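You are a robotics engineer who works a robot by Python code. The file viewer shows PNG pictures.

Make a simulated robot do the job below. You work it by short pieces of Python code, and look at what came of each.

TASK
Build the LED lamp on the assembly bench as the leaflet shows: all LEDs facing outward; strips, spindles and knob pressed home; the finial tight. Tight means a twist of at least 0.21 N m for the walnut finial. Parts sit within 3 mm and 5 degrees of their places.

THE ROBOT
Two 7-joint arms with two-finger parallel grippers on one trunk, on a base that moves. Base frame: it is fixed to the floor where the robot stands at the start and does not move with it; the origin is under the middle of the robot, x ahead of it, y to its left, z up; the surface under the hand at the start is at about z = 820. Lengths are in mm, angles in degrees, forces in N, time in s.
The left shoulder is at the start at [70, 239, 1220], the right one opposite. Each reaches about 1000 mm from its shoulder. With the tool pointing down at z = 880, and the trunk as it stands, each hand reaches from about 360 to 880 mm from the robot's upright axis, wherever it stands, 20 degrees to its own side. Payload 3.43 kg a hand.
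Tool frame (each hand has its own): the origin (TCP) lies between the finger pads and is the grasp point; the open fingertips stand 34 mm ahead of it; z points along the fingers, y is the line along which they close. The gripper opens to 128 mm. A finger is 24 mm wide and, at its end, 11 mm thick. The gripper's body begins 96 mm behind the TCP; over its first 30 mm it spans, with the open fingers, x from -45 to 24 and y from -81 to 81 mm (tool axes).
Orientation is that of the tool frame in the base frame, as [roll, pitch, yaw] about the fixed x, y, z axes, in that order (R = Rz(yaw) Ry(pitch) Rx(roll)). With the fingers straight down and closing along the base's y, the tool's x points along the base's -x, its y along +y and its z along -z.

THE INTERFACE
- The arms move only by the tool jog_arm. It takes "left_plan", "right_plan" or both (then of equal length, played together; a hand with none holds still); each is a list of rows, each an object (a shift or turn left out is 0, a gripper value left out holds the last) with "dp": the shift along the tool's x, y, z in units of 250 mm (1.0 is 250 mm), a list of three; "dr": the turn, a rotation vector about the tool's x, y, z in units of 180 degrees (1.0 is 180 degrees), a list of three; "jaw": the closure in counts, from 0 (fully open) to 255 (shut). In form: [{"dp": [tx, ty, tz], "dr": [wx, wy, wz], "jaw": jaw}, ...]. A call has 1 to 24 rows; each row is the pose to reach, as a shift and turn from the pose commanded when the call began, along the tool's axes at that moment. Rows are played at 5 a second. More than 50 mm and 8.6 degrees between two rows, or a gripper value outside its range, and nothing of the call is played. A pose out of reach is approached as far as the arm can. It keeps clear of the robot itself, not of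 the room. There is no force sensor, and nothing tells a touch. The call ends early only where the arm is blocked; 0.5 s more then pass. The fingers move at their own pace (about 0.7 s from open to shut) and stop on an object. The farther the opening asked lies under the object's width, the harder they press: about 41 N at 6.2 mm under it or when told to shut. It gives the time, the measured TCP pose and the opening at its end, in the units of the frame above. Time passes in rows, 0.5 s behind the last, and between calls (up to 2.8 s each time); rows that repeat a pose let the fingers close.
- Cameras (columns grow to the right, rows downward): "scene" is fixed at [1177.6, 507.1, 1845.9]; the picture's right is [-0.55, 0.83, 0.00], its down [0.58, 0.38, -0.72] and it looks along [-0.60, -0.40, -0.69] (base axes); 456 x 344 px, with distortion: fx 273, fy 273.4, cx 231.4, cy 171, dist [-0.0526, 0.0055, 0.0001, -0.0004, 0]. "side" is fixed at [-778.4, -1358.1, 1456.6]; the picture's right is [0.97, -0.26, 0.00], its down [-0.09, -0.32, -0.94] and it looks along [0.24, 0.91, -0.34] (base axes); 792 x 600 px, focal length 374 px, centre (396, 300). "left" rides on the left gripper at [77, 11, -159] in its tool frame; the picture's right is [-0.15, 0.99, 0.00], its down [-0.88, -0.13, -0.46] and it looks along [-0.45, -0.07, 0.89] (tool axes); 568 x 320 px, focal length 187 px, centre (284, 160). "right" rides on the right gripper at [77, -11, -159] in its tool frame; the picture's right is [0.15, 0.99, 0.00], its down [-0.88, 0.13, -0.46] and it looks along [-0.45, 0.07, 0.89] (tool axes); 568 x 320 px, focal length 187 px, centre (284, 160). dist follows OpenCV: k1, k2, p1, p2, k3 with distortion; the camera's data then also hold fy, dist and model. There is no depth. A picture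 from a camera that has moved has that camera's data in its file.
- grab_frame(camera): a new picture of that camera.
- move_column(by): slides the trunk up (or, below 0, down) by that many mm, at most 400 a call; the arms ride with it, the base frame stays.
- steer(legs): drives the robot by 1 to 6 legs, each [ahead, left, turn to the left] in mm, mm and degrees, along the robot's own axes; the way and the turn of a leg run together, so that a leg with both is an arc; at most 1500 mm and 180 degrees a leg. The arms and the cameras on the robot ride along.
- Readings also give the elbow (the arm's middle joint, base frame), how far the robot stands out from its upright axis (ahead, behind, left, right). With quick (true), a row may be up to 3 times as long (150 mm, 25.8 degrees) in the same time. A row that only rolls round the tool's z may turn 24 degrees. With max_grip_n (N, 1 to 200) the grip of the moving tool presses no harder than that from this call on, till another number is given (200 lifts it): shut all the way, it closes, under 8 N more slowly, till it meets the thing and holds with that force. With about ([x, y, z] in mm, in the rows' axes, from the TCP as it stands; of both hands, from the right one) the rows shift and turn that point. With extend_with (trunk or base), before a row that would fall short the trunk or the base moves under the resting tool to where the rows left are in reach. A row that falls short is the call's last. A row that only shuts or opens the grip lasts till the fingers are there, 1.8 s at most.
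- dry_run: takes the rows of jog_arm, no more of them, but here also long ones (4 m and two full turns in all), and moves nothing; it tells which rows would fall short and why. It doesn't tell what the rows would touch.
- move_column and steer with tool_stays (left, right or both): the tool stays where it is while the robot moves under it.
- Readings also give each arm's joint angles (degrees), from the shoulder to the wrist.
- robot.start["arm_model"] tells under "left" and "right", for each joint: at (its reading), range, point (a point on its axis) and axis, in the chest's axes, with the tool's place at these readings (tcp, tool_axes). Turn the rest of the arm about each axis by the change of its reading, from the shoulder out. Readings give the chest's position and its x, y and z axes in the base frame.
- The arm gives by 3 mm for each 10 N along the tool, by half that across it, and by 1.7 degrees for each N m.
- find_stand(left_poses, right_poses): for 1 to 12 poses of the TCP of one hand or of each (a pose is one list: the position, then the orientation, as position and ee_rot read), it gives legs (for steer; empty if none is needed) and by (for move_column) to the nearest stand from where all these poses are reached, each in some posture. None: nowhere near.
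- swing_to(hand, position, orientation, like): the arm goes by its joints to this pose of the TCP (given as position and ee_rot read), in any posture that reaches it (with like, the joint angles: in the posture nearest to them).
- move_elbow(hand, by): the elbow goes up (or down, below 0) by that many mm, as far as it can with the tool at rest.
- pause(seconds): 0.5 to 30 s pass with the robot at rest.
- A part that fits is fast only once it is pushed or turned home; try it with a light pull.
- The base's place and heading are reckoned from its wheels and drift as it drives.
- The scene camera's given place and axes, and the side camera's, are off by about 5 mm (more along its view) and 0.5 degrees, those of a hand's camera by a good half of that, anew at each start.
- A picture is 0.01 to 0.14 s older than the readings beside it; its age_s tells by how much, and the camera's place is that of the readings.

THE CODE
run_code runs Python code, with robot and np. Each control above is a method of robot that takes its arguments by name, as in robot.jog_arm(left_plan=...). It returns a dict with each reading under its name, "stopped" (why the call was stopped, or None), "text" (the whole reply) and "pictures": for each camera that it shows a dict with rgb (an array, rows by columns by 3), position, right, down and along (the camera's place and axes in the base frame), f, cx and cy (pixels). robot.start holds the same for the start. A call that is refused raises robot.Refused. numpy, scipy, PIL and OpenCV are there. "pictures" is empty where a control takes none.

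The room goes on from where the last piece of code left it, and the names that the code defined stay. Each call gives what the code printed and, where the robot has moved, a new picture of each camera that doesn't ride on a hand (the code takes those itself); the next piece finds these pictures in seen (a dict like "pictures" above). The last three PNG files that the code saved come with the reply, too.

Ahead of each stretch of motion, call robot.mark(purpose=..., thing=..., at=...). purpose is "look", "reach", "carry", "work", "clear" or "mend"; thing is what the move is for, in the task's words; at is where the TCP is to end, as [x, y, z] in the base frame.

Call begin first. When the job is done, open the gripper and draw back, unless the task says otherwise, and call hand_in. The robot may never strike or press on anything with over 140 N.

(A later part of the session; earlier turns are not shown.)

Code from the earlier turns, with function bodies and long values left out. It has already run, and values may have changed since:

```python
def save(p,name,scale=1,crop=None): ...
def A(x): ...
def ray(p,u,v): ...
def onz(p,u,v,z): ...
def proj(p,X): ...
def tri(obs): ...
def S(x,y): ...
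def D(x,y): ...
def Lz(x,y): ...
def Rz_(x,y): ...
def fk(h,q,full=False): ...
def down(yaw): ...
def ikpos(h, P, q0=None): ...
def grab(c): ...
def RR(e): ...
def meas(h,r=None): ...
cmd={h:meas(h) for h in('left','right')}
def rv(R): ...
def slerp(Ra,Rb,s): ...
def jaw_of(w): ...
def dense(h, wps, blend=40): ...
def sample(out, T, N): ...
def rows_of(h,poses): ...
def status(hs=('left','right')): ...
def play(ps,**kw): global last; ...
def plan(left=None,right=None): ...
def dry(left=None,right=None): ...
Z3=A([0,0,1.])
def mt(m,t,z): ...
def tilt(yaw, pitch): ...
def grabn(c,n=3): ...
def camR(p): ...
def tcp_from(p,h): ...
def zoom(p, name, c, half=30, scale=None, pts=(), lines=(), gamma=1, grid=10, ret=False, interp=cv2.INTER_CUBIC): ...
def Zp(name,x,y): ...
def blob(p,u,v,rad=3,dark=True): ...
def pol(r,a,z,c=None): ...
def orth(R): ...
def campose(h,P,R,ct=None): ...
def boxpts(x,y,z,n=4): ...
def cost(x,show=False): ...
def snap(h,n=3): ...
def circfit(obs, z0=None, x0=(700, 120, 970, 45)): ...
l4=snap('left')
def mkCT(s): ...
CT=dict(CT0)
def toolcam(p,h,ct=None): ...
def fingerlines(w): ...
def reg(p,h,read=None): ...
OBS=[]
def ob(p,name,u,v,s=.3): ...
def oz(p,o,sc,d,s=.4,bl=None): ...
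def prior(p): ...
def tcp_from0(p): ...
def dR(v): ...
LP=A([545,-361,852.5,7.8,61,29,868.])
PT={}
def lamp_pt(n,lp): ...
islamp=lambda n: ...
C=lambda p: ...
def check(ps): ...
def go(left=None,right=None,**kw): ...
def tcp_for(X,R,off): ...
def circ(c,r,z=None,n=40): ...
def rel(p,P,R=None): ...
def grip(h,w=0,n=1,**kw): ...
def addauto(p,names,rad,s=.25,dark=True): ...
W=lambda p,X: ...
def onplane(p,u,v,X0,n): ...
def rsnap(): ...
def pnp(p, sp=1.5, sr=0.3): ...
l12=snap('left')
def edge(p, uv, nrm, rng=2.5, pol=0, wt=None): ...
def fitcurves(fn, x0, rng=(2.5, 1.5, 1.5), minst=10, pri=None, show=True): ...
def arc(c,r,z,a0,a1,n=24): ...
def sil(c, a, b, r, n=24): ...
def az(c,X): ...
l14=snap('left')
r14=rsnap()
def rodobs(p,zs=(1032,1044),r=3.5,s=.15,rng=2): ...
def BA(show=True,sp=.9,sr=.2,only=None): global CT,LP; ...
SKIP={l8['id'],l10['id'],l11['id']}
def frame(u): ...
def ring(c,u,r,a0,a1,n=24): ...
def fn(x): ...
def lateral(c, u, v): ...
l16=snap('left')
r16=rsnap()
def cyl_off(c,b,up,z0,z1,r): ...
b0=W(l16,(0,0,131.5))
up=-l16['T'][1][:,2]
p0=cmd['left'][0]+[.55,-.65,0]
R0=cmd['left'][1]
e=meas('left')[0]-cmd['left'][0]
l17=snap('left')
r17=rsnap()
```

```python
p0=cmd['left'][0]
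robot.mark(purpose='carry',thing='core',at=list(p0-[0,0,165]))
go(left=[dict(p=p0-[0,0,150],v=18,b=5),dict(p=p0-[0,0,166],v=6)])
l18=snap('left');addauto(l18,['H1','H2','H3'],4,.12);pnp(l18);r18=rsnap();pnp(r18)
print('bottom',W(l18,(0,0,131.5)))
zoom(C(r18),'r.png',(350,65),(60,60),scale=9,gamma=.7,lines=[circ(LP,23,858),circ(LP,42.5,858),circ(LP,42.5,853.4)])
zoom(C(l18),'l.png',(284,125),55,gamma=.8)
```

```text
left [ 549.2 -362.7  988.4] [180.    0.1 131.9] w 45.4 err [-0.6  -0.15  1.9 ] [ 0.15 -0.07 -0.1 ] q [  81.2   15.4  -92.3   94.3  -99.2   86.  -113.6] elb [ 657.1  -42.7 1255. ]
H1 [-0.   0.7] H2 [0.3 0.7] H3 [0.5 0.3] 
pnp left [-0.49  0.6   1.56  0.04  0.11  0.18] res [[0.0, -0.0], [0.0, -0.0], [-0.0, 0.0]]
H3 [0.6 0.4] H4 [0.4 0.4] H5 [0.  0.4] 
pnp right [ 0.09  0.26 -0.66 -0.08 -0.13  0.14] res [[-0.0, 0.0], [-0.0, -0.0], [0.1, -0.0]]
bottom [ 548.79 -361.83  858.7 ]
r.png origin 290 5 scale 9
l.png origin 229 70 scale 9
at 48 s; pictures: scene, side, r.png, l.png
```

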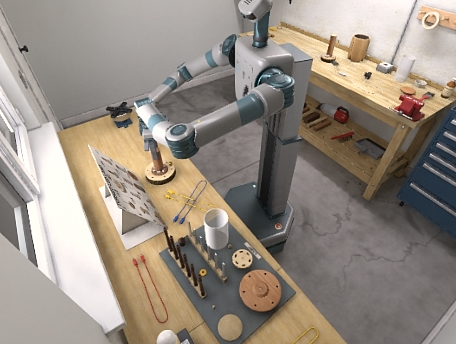

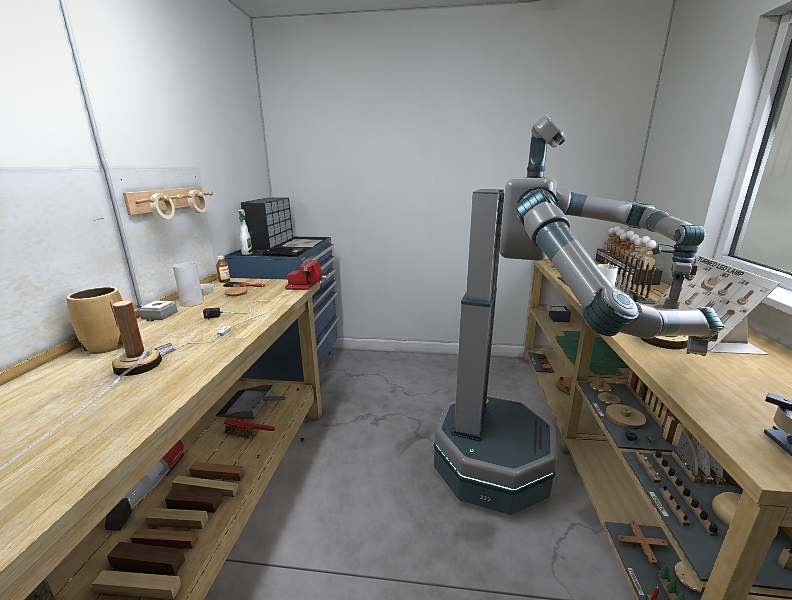

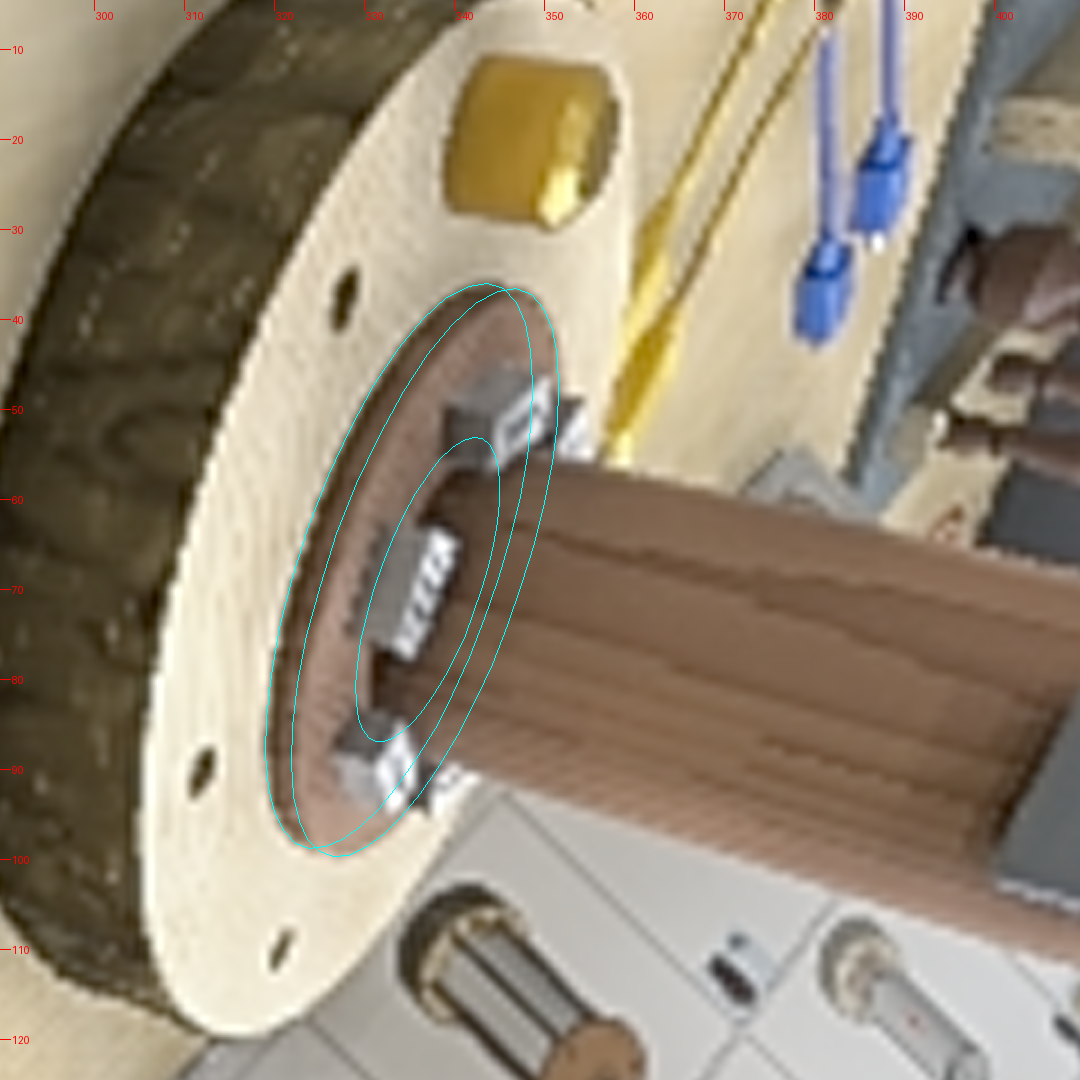

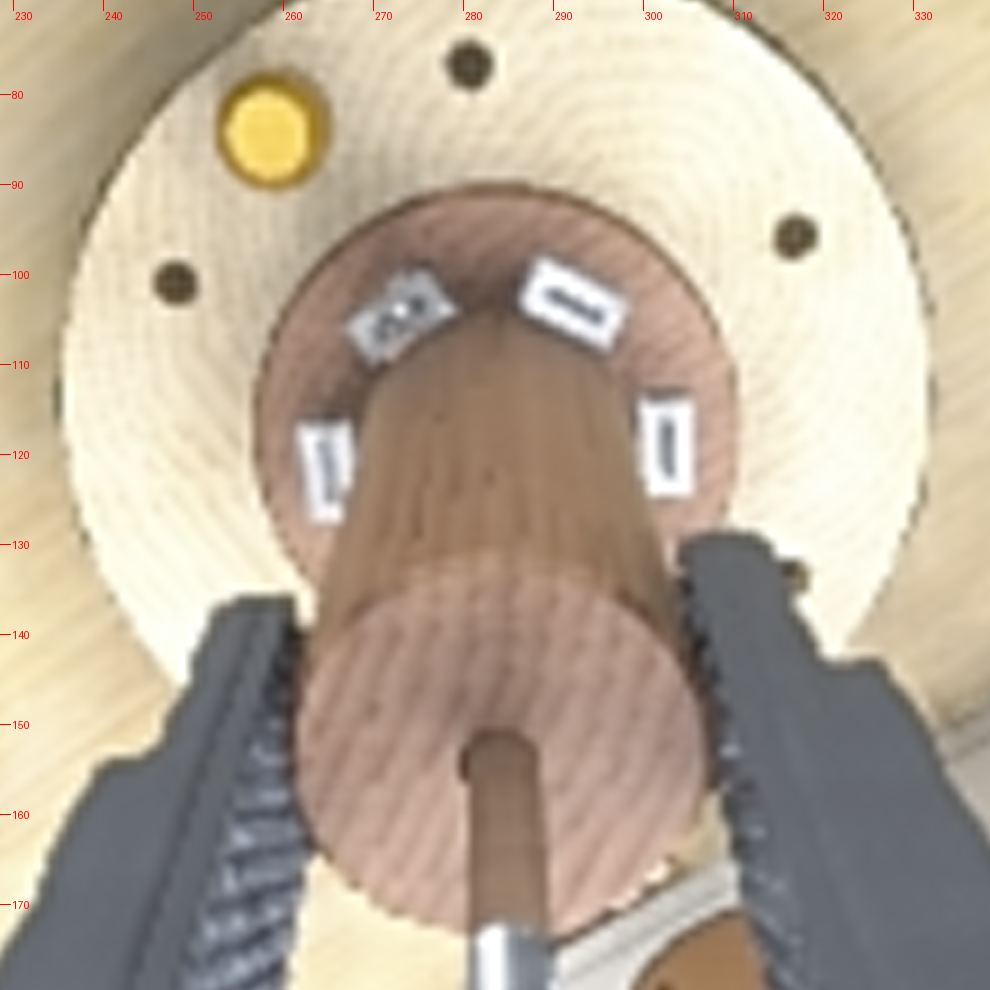

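```python
YR=-16.8
def uv_(a): return A([np.cos(np.radians(a)),np.sin(np.radians(a)),0])
Rs_=down(YR);XOFF=-7.5
ST=[A([766.3,25.6,960])+k*45*uv_(73.2) for k in range(6)]
pre=tcp_for(ST[0],Rs_,[XOFF,0,48])+[.8,1,2]
robot.mark(purpose='clear',thing='core',at=list(cmd['left'][0]+[0,0,110]))
play({'left':[(cmd['left'][0]+[0,0,3],cmd['left'][1],jaw_of(60))]*2})
robot.mark(purpose='reach',thing='LED strip',at=list(pre))
go(left=[dict(p=cmd['left'][0]+[0,0,118],b=18),dict(p=pre+[-12,-25,60],R=Rs_,w=26,b=40),dict(p=pre)])
l19=snap('left');r19=rsnap();pnp(r19)
save(l19,'l.png',2.5)
c_=dict(campose('left',*prior(l19),CT),rgb=l19['rgb'])
zoom(c_,'l1.png',(284,122),32,pts=[ST[0]],gamma=.8)
zoom(c_,'l2.png',(400,105),(110,60),scale=6,pts=ST+[PT[n] for n in PT])
```

```text
left [ 548.8 -362.7  987.5] [180.    0.1 131.8] w 60.6 err [-1.   -0.15 -2.  ] [ 0.15 -0.07 -0.2 ] q [  81.1   15.4  -92.4   94.3  -99.3   85.9 -113.6] elb [ 655.2  -41.1 1255.7]
left [ 759.    28.  1008.4] [-180.    -0.1  163.1] w 26.1 err [-0.92 -0.77 -1.6 ] [ 0.03  0.1  -0.1 ] q [  78.1   68.8  -87.6  108.7  -97.    83.1 -121.4] elb [ 640.1  343.6 1289.8]
H3 [-0.3  0.3] H4 [-0.3  0.1] H5 [-0.5  0.5] 
pnp right [ 0.48  0.34  0.11  0.01 -0.08  0.25] res [[-0.0, 0.0], [-0.1, 0.1], [0.1, -0.1]]
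l1.png origin 252 90 scale 15
l2.png origin 290 45 scale 6
at 53 s; pictures: scene, side, l.png, l1.png, l2.png
```

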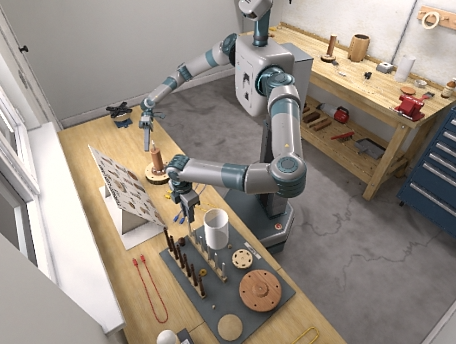

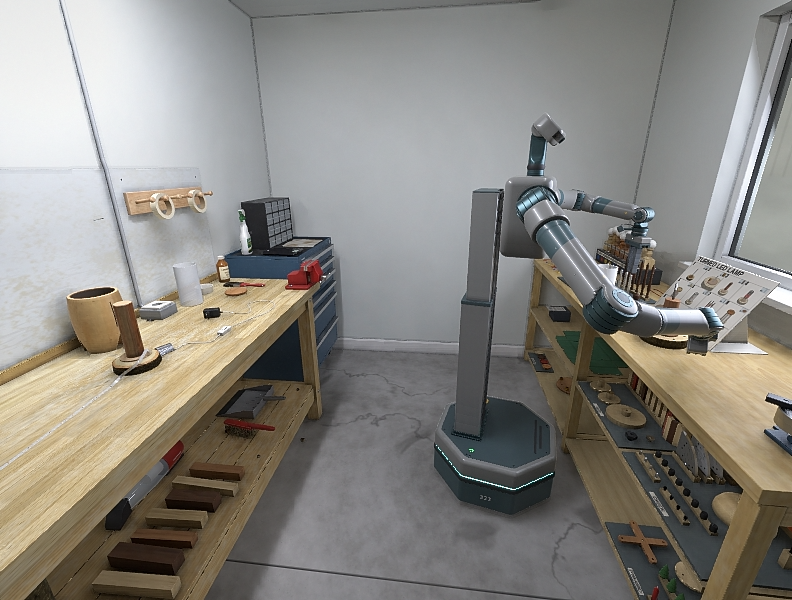

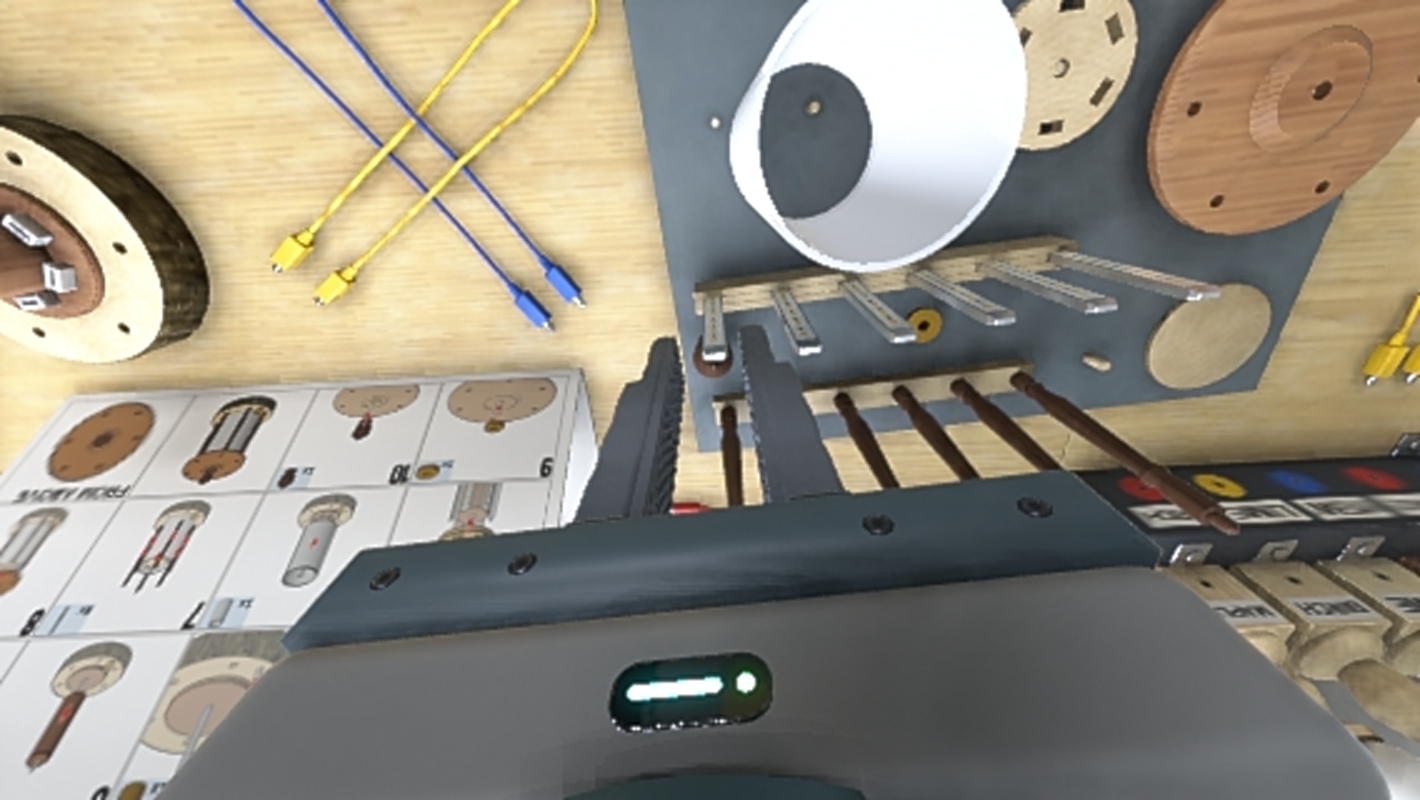

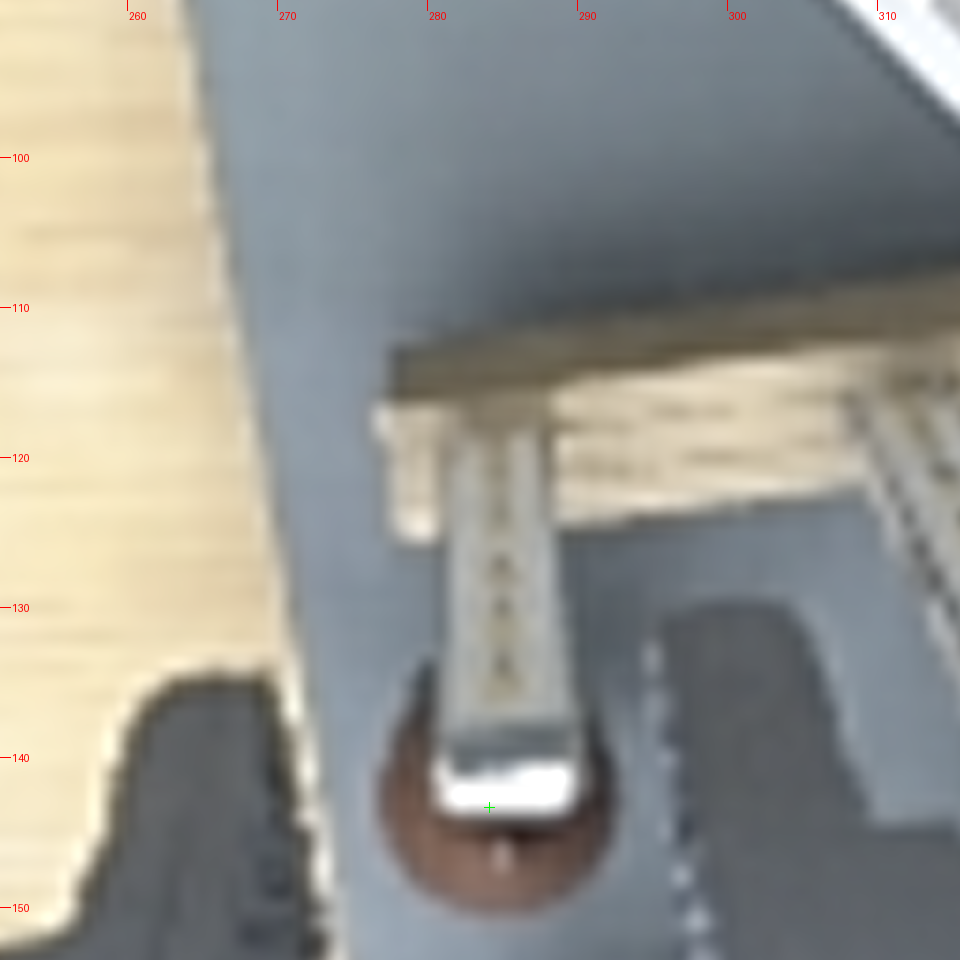

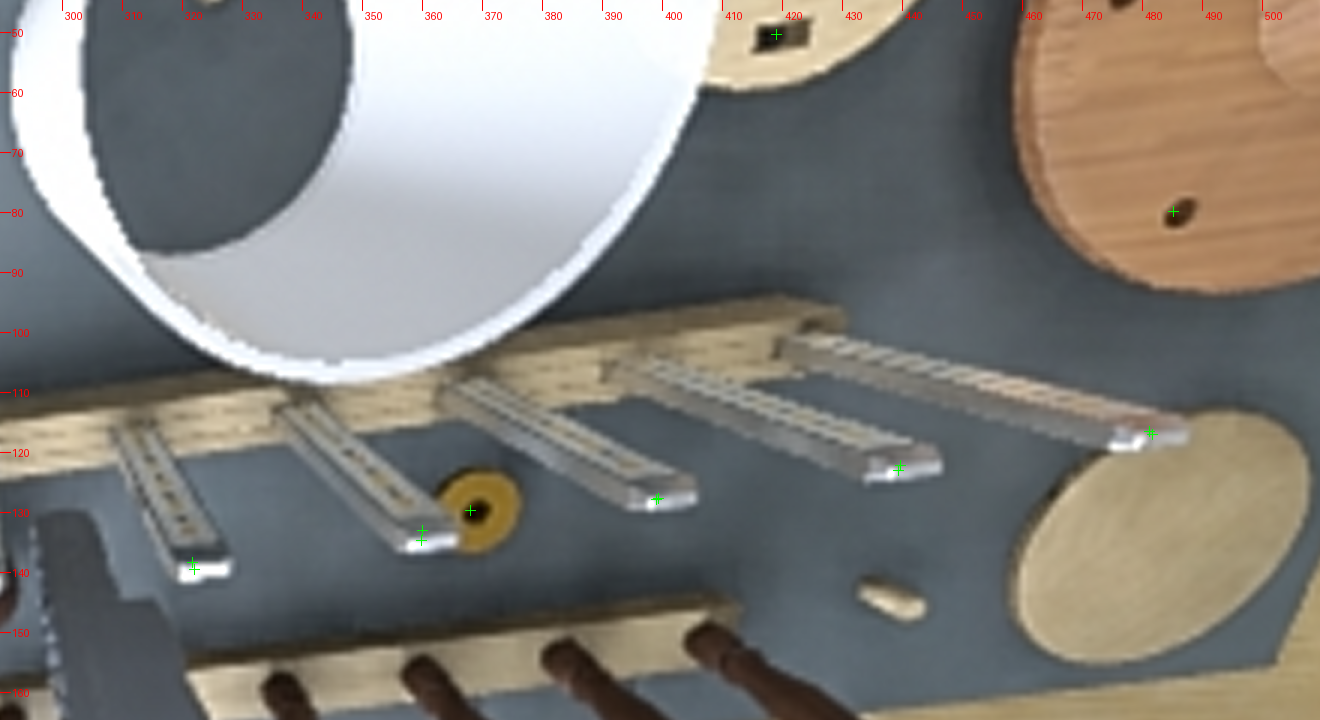

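```python
addauto(l19,['T1','T2','T3'],4.5,.15);addauto(l19,['T'],6,.2);addauto(l19,['H0','H1','H2','H5'],4.5,.25)
oz(l19,(290,45),6,dict(washer=(477,511),Dd=(783,35),st2=(202,566),st3=(428,540),st4=(660,497),st5=(901,467),st6=(1150,436)),.5)
oz(l19,(0,0),2.5,dict(sp6=(1234,528),plugA=(584,305),plugB=(551,330),leafBL=(583,369),pin=(715,122)),.6)
oz(l19,(252,90),15,dict(st1=(507,775)),.4)
SKIP|={l16['id'],l18['id'],r16['id']}
BA()
def box_lines(b,t,a,w,d):
    # strip from bottom centre b to top centre t; a: azimuth of the LED face
    u=(A(t)-b)/np.linalg.norm(A(t)-b);n=uv_(a);n-=u*(n@u);s=np.cross(u,n)
    return [np.linspace(A(b),A(t),24)+n*i*d/2+s*j*w/2 for i,j in((1,1),(1,-1),(-1,1),(-1,-1))]
ls=[]
for k in range(6):
    X=PT['st%d'%(k+1)];ls+=box_lines([X[0],X[1],850],[X[0],X[1],956],163.2,11,5)
zoom(C(l19),'l2.png',(380,120),(110,40),scale=7,lines=ls)
zoom(C(l12),'l1.png',(235,25),(55,30),scale=12,lines=ls)
zoom(C(l4),'l.png',(365,110),(55,45),scale=11,lines=ls)
```

```text
T1 [1.2 0.4] T2 [1.  0.4] T3 [1.  0.5] 
T [1.4 0.4] 
H0 [0.9 0.8] H1 [1.5 1.2] Traceback (most recent call last):
  File "code46", line 2, in <module>
    addauto(l19,['T1','T2','T3'],4.5,.15);addauto(l19,['T'],6,.2);addauto(l19,['H0','H1','H2','H5'],4.5,.25)
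                                                                  ~~~~~~~^^^^^^^^^^^^^^^^^^^^^^^^^^^^^^^^^^^
  File "code25", line 7, in addauto
    _,u,v=blob(p,u0,v0,rad,dark);ob(p,n,u,v,s);print(n,np.round([u-u0,v-v0],1),end=' ')
          ~~~~^^^^^^^^^^^^^^^^^^
  File "code10", line 34, in blob
    bg=np.median(w[(rr>rad)&(rr<rad+1.5)]);d=(bg-w) if dark else (w-bg)
                 ~^^^^^^^^^^^^^^^^^^^^^^^
IndexError: boolean index did not match indexed array along axis 1; size of axis is 0 but size of corresponding boolean axis is 15
at 53 s; pictures: none, as the robot has not moved
```

```python
def addauto(p,names,rad,s=.25,dark=True,tol=3.5):
    P,R=p['T'] if 'T' in p else prior(p);c=campose(p['h'],P,R,CT)
    for n in names:
        X=lamp_pt(n,LP) if islamp(n) else PT[n];u0,v0=proj(c,X)[0]
        try: _,u,v=blob(p,u0,v0,rad,dark)
        except Exception: print(n,'skip',end=' ');continue
        if not np.hypot(u-u0,v-v0)<tol: print(n,'far',end=' ');continue
        OBS[:]=[o for o in OBS if not(o[0]==p['id'] and o[1]==n)];ob(p,n,u,v,s);print(n,np.round([u-u0,v-v0],1),end=' ')
    print()
addauto(l19,['H5'],4,.25)
oz(l19,(290,45),6,dict(washer=(477,511),Dd=(783,35),st2=(202,566),st3=(428,540),st4=(660,497),st5=(901,467),st6=(1150,436)),.5)
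oz(l19,(0,0),2.5,dict(sp6=(1234,528),plugA=(584,305),plugB=(551,330),leafBL=(583,369),pin=(715,122)),.6)
oz(l19,(252,90),15,dict(st1=(507,775)),.4)
SKIP|={l16['id'],l18['id'],r16['id']}
BA()
def box_lines(b,t,a,w,d):
    # strip from bottom centre b to top centre t; a: azimuth of the LED face
    u=(A(t)-b)/np.linalg.norm(A(t)-b);n=uv_(a);n-=u*(n@u);s=np.cross(u,n)
    return [np.linspace(A(b),A(t),24)+n*i*d/2+s*j*w/2 for i,j in((1,1),(1,-1),(-1,1),(-1,-1))]
ls=[]
for k in range(6):
    X=PT['st%d'%(k+1)];ls+=box_lines([X[0],X[1],850],[X[0],X[1],956],163.2,11,5)
zoom(C(l19),'l2.png',(380,120),(110,40),scale=7,lines=ls)
zoom(C(l12),'l1.png',(235,25),(55,30),scale=12,lines=ls)
zoom(C(l4),'l.png',(365,110),(55,45),scale=11,lines=ls)
```

```text
H5 [0.8 0.7] 
cost 83.37171081597644 409
he [ 0.72 -1.2  -0.78 -0.14  0.43 -0.01  0.11  1.32  3.23 -0.14  0.23  0.36] 
 sd [0.4  0.39 0.51 0.1  0.09 0.07 0.56 0.49 0.75 0.11 0.11 0.09]
lamp [ 549.19 -361.75  853.26    8.06   60.79   29.06  868.11] [0.48 0.34 0.47 0.08 0.08 0.15 0.51]
0 left [ 0.12  0.17  1.72 -0.09  0.11  0.07] rms 0.35 []
1 right [ 0.19 -0.4  -0.63 -0.01 -0.01  0.05] rms 0.16 []
2 left [-0.04 -0.35  0.34 -0.09 -0.34 -0.08] rms 0.25 []
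3 left [ 0.64  0.08  0.19 -0.15 -0.04  0.  ] rms 0.31 []
4 right [ 0.77 -0.46  0.21 -0.   -0.17 -0.18] rms 0.23 []
5 left [-0.17  0.89  0.45  0.04  0.08  0.09] rms 0.12 []
6 left [-0.33  0.29 -0.53  0.14 -0.12  0.03] rms 0.16 []
7 left [-0.14  0.03  0.37  0.03  0.02  0.01] rms 0.27 []
8 right [-0.03 -0.16  0.07  0.01  0.08  0.02] rms 0.19 []
10 right [ 0.09 -0.31  0.11  0.   -0.04 -0.  ] rms 0.03 []
11 left [ 0.17  0.95 -0.07  0.02 -0.06  0.06] rms 0.03 []
12 right [ 0.15  0.04  0.11 -0.01 -0.06 -0.05] rms 0.07 []
14 right [-0.01 -0.32  0.33  0.03 -0.02  0.03] rms 0.07 []
16 right [-0.66  0.08 -0.39 -0.04  0.05 -0.02] rms 0.07 []
17 left [ 0.21 -0.48 -0.73  0.02 -0.07  0.08] rms 0.12 []
18 right [ 0.29  0.25 -0.03  0.12  0.07 -0.04] rms 0.05 []
19 left [-0.26 -0.78  0.06 -0.11  0.03 -0.  ] rms 0.06 []
20 left [ 0.3   0.11 -0.27 -0.06 -0.01  0.01] rms 0.32 []
21 right [-0.11 -0.22 -0.43 -0.    0.06 -0.05] rms 0.07 []
22 left [ 0.02  0.4  -0.22  0.09 -0.01 -0.08] rms 0.05 []
23 right [-0.22 -0.05 -0.26 -0.07 -0.01 -0.06] rms 0.1 []
26 left [-0.27  0.31  0.25  0.09  0.07 -0.1 ] rms 0.05 []
27 right [-0.36  0.28  0.03 -0.01 -0.01 -0.01] rms 0.07 []
29 right [-0.01  0.1  -0.5  -0.07 -0.06  0.09] rms 0.07 []
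30 left [-0.58 -0.73 -0.35 -0.02  0.11  0.03] rms 0.28 []
31 right [ 0.26  0.28  0.17  0.01 -0.06  0.13] rms 0.11 []
D [729.58 258.51 851.69] [0.57 0.5  0.99]
Da [702.19 267.37 852.04] [0.59 0.48 1.06]
Db [723.51 286.71 851.78] [0.57 0.49 0.97]
Dc [751.12 278.07 852.16] [0.6  0.49 0.96]
Dd [757.33 249.72 852.52] [0.59 0.5  0.99]
De [735.88 230.17 852.22] [0.6  0.49 1.03]
Df [708.33 239.06 851.77] [0.53 0.47 0.92]
T [798.98 378.09 866.55] [0.61 0.64 1.01]
T1 [780.42 320.02 859.63] [0.56 0.52 0.92]
T2 [840.03 333.24 859.53] [0.61 0.56 0.96]
T3 [858.29 391.16 859.74] [0.68 0.71 1.08]
core [937.19 270.98 956.67] [0.76 0.55 1.03]
knob [688.43 201.27 846.59] [0.54 0.53 1.03]
label [659.85 222.82 828.19] [0.56 0.52 1.15]
leafBL [780.74 -94.57 822.6 ] [0.91 0.78 1.14]
pin [670.95  72.47 829.85] [0.77 0.81 3.03]
plugA [736.28 -65.47 826.88] [1.05 1.27 2.78]
plugB [742.54 -96.16 828.97] [1.11 1.41 2.78]
shaftb [ 490.91 -337.92  853.86] [0.56 0.47 0.59]
shaftt [ 491.16 -337.69  865.21] [0.58 0.51 0.58]
sp3 [ 882.75   84.48 1008.36] [0.84 1.08 1.17]
sp4 [ 896.06  126.85 1007.21] [0.83 0.69 0.93]
sp5 [ 909.91  169.9  1007.7 ] [0.83 0.59 0.9 ]
sp6 [ 923.52  213.06 1007.95] [0.83 0.54 0.87]
st1 [764.02  27.23 960.8 ] [0.9  0.71 1.66]
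st2 [779.9   69.27 960.62] [0.91 0.67 1.58]
st3 [796.07 112.49 955.71] [3.03 1.69 5.5 ]
st4 [805.46 155.1  958.52] [0.85 0.6  1.24]
st5 [819.28 198.21 958.65] [0.85 0.62 1.15]
st6 [831.79 240.85 959.94] [0.6  0.53 0.9 ]
trayc [586.74  52.69 823.12] [0.66 0.72 1.22]
washer [855.34 158.95 833.2 ] [0.72 0.62 1.35]
l2.png origin 270 80 scale 7
l1.png origin 180 -5 scale 12
l.png origin 310 65 scale 11
at 53 s; pictures: l2.png, l1.png, l.png
```

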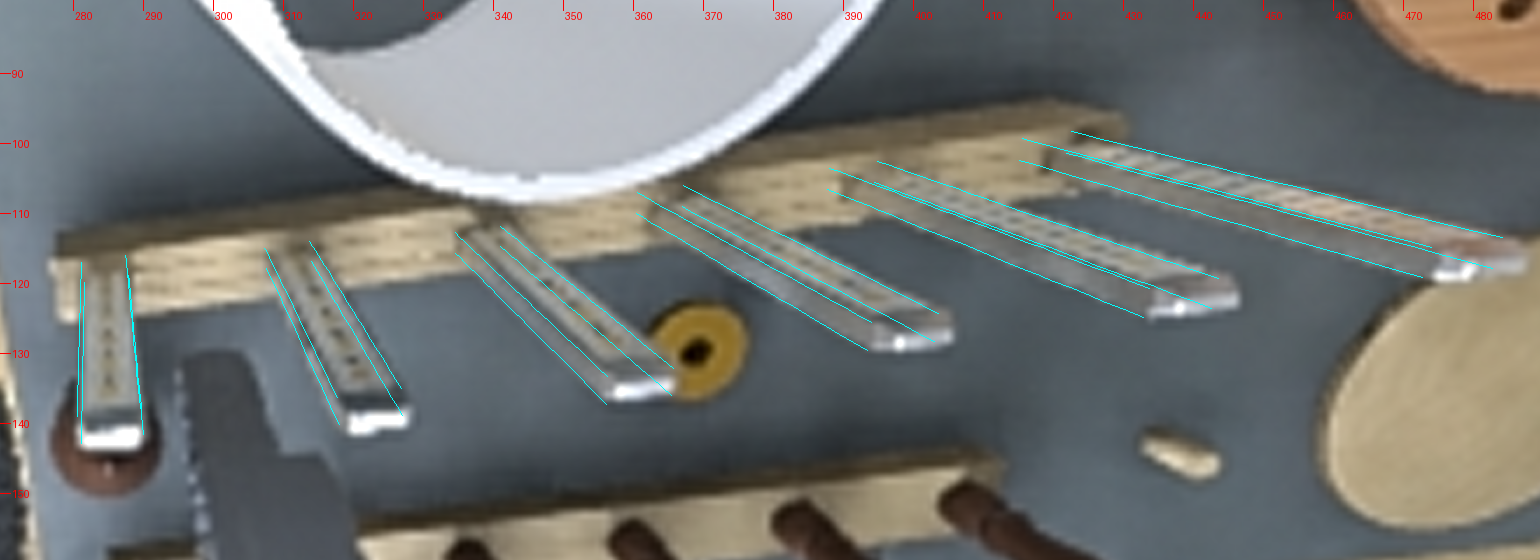

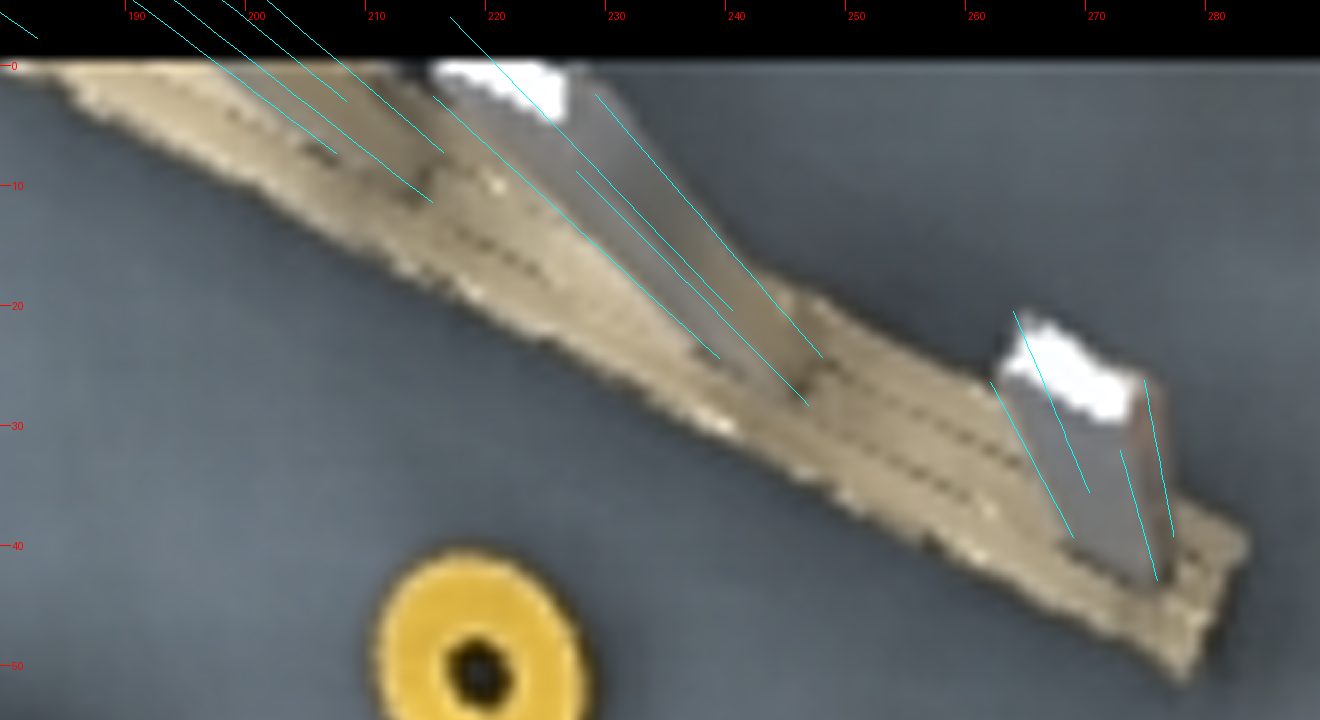

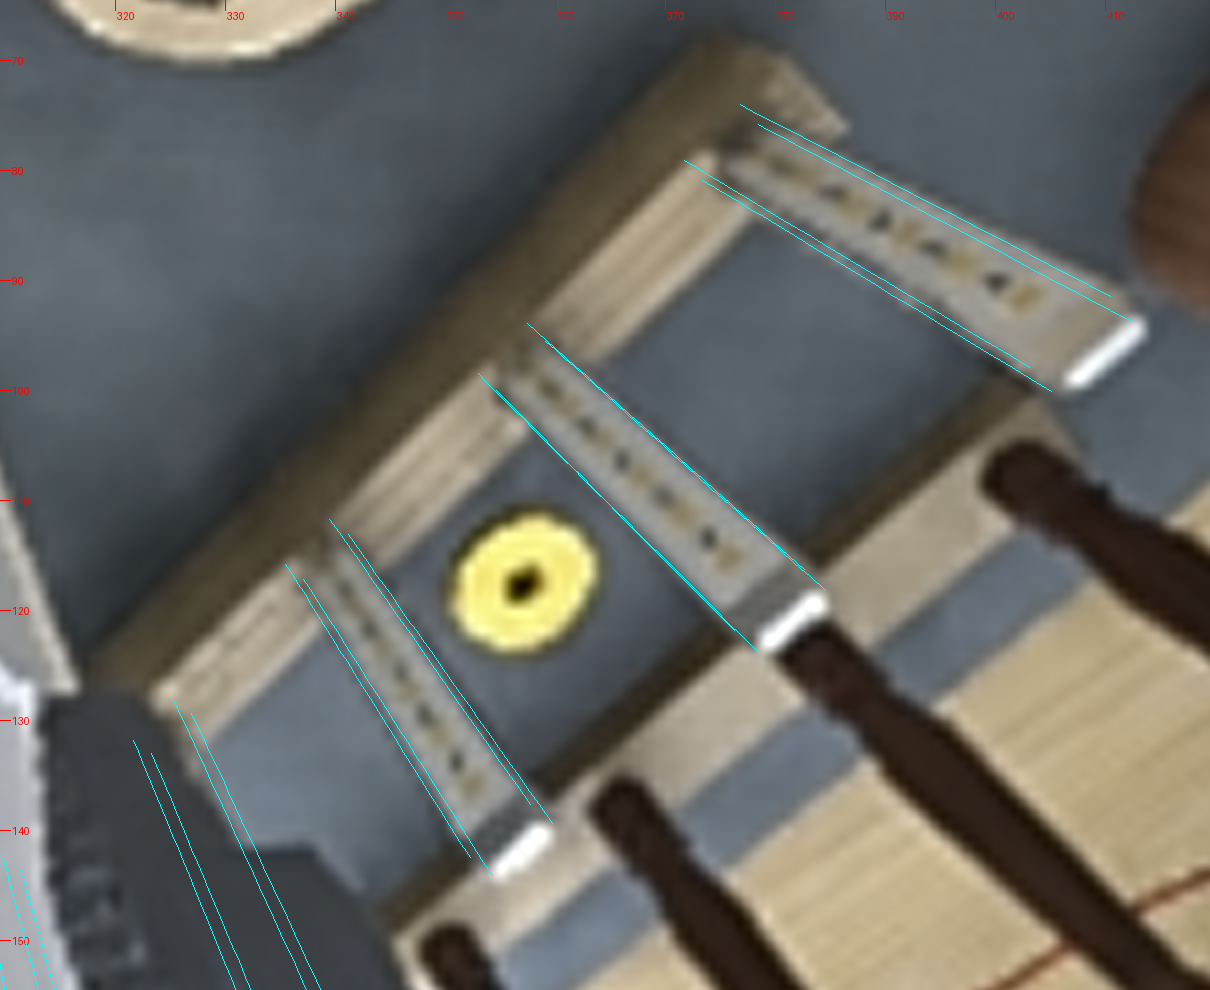

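```python
XOFF=-8
X=onz(C(l19),285.3,141.2,959.5);print(X)
Pg,Rg=rel(l19,tcp_for(X,Rs_,[XOFF,0,-5]),Rs_)
robot.mark(purpose='reach',thing='LED strip',at=list(Pg))
go(left=[dict(p=Pg+[0,0,42],R=Rg,v=20,b=5),dict(p=Pg,v=20)])
grip('left',0)
l20=snap('left');addauto(l20,['T1','T2','T3'],4.5,.15);addauto(l20,['H0','H1','H5'],4.5,.25);pnp(l20)
tc=toolcam(l20,'left',CT)
zoom(tc,'l.png',(284,145),35,lines=box_lines([XOFF,0,100],[XOFF,0,0],0,12,6),gamma=.8)
```

```text
[763.67  27.26 959.5 ]
left [755.2  30.1 953.5] [-180.    -0.1  163.1] w 26.1 err [-1.82 -0.5  -1.83] [ 0.08  0.27 -0.15] q [  72.8   67.8  -89.2  107.1 -100.9   77.5 -121.2] elb [ 639.3  338.2 1268.9]
left [755.2  30.3 953.3] [179.9  -0.1 163.2] w 10.7 err [-1.82 -0.3  -2.03] [ 0.18  0.24 -0.05] q [  72.8   67.8  -89.2  107.1 -101.    77.6 -121.1] elb [ 639.3  338.2 1268.9]
T1 [0.2 0.2] T2 [ 0.3 -0. ] T3 skip 
H0 [1.7 0. ] H1 skip H5 [2.9 1.9] 
pnp left [-0.87  0.38  0.29 -0.11  0.03 -0.16] res [[-0.0, -0.1], [0.0, 0.1], [0.4, 1.0], [-0.3, -0.8]]
l.png origin 249 110 scale 14
at 55 s; pictures: scene, side, l.png
```

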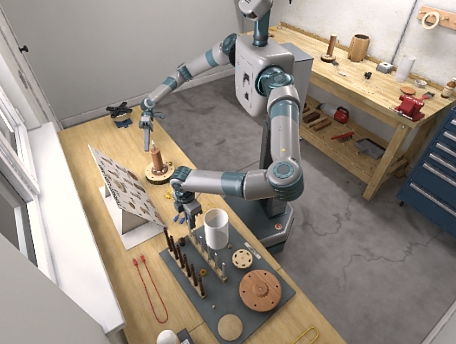

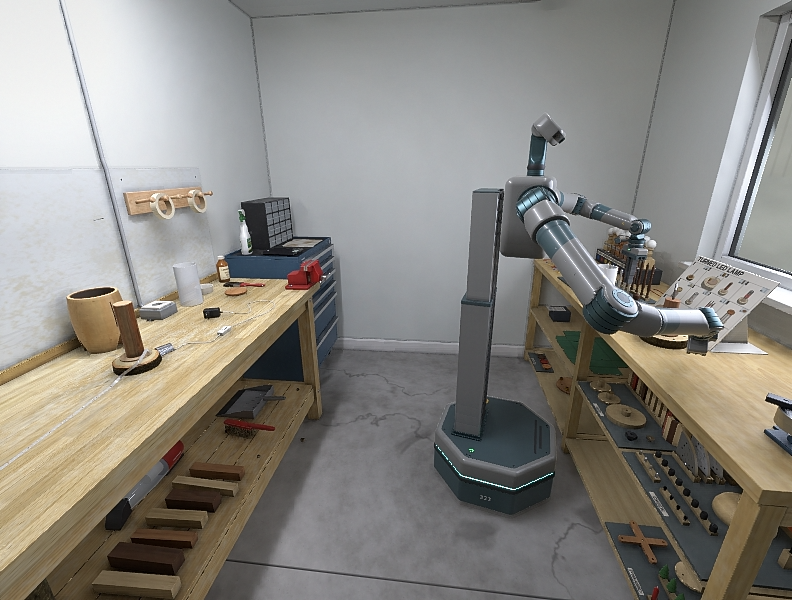

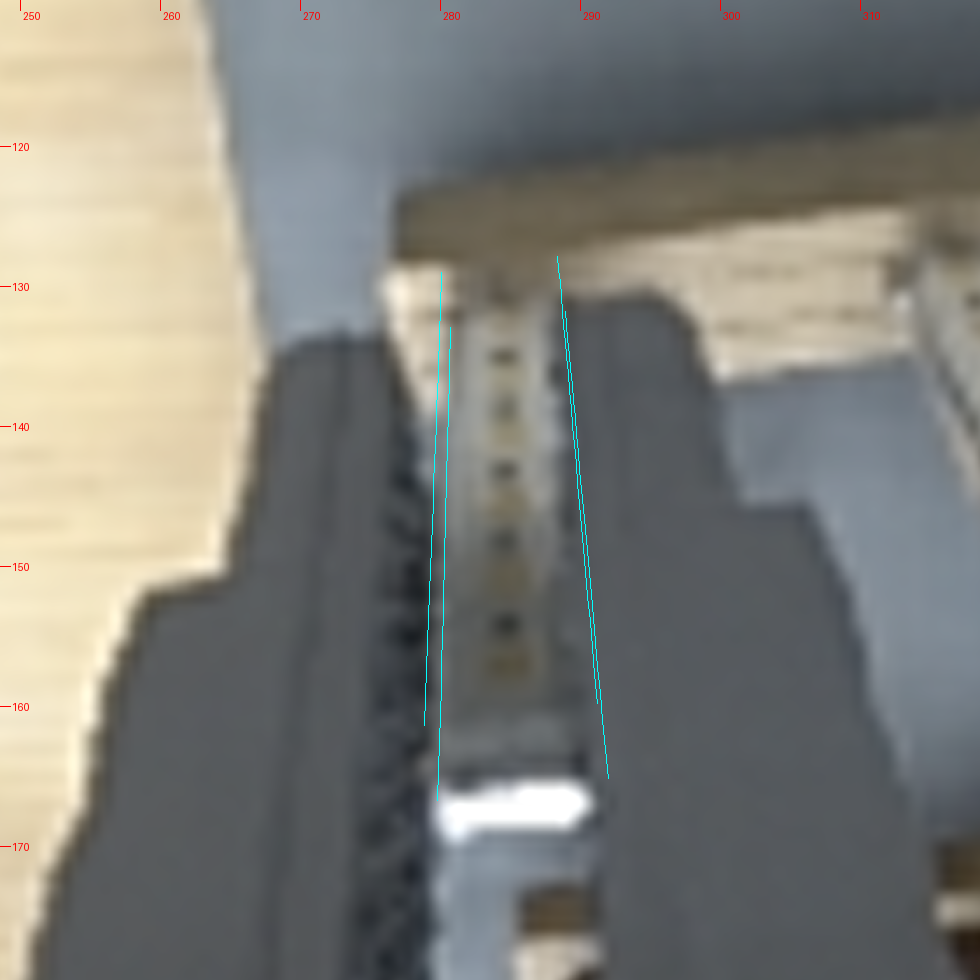

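```python
def sock(k): return lamp_pt('S%d'%k,LP),LP[3]+30+60*k
BIAS=A([.7,.5,1.8])
k=1;Sx,a=sock(k);Rt=down(a-180)
Pt=tcp_for(Sx+uv_(a)*10+[0,0,12],Rt,[XOFF,0,126])+BIAS;p0=cmd['left'][0]
robot.mark(purpose='carry',thing='LED strip',at=list(Pt))
go(left=[dict(p=p0+[0,0,35],v=18,b=8),dict(p=p0+[-5,-10,75],b=30),dict(p=Pt+uv_(a)*45+[0,0,15],R=Rt,b=30),dict(p=Pt,v=25)])
l21=snap('left');addauto(l21,['H0','H1','H2','H3'],4,.12);pnp(l21);r21=rsnap();pnp(r21)
zoom(C(l21),'l.png',(284,125),50,gamma=.8,pts=[lamp_pt(a_+str(k),LP) for a_ in'HS' for k in range(6)])
zoom(C(r21),'r.png',(410,60),(80,45),scale=9)
zoom(C(r21),'r1.png',(365,48),(22,20))
```

```text
left [ 543.6 -315.1 1006. ] [180.   -0.2  98.1] w 10.7 err [ 0.31 -0.44 -1.91] [0.2  0.03 0.04] q [  81.1   21.1  -90.7  103.9  -99.2   88.3 -143.7] elb [ 670.1   -2.2 1258.8]
H0 [-0.  -0.1] H1 [ 0.2 -0.2] H2 [ 0.1 -0.5] H3 [-0.1 -0.6] 
pnp left [ 0.02 -0.35  0.11 -0.07  0.09  0.34] res [[-0.0, -0.0], [-0.0, -0.0], [-0.0, -0.0], [0.0, 0.0]]
H3 [0.5 0. ] H4 [0.1 0.1] H5 [0.2 0. ] 
pnp right [ 0.09  0.13 -0.23 -0.12 -0.06  0.  ] res [[-0.1, 0.0], [0.1, -0.0], [-0.0, 0.0]]
l.png origin 234 75 scale 10
r.png origin 330 15 scale 9
r1.png origin 343 28 scale 22
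at 59 s; pictures: scene, side, l.png, r.png, r1.png
```

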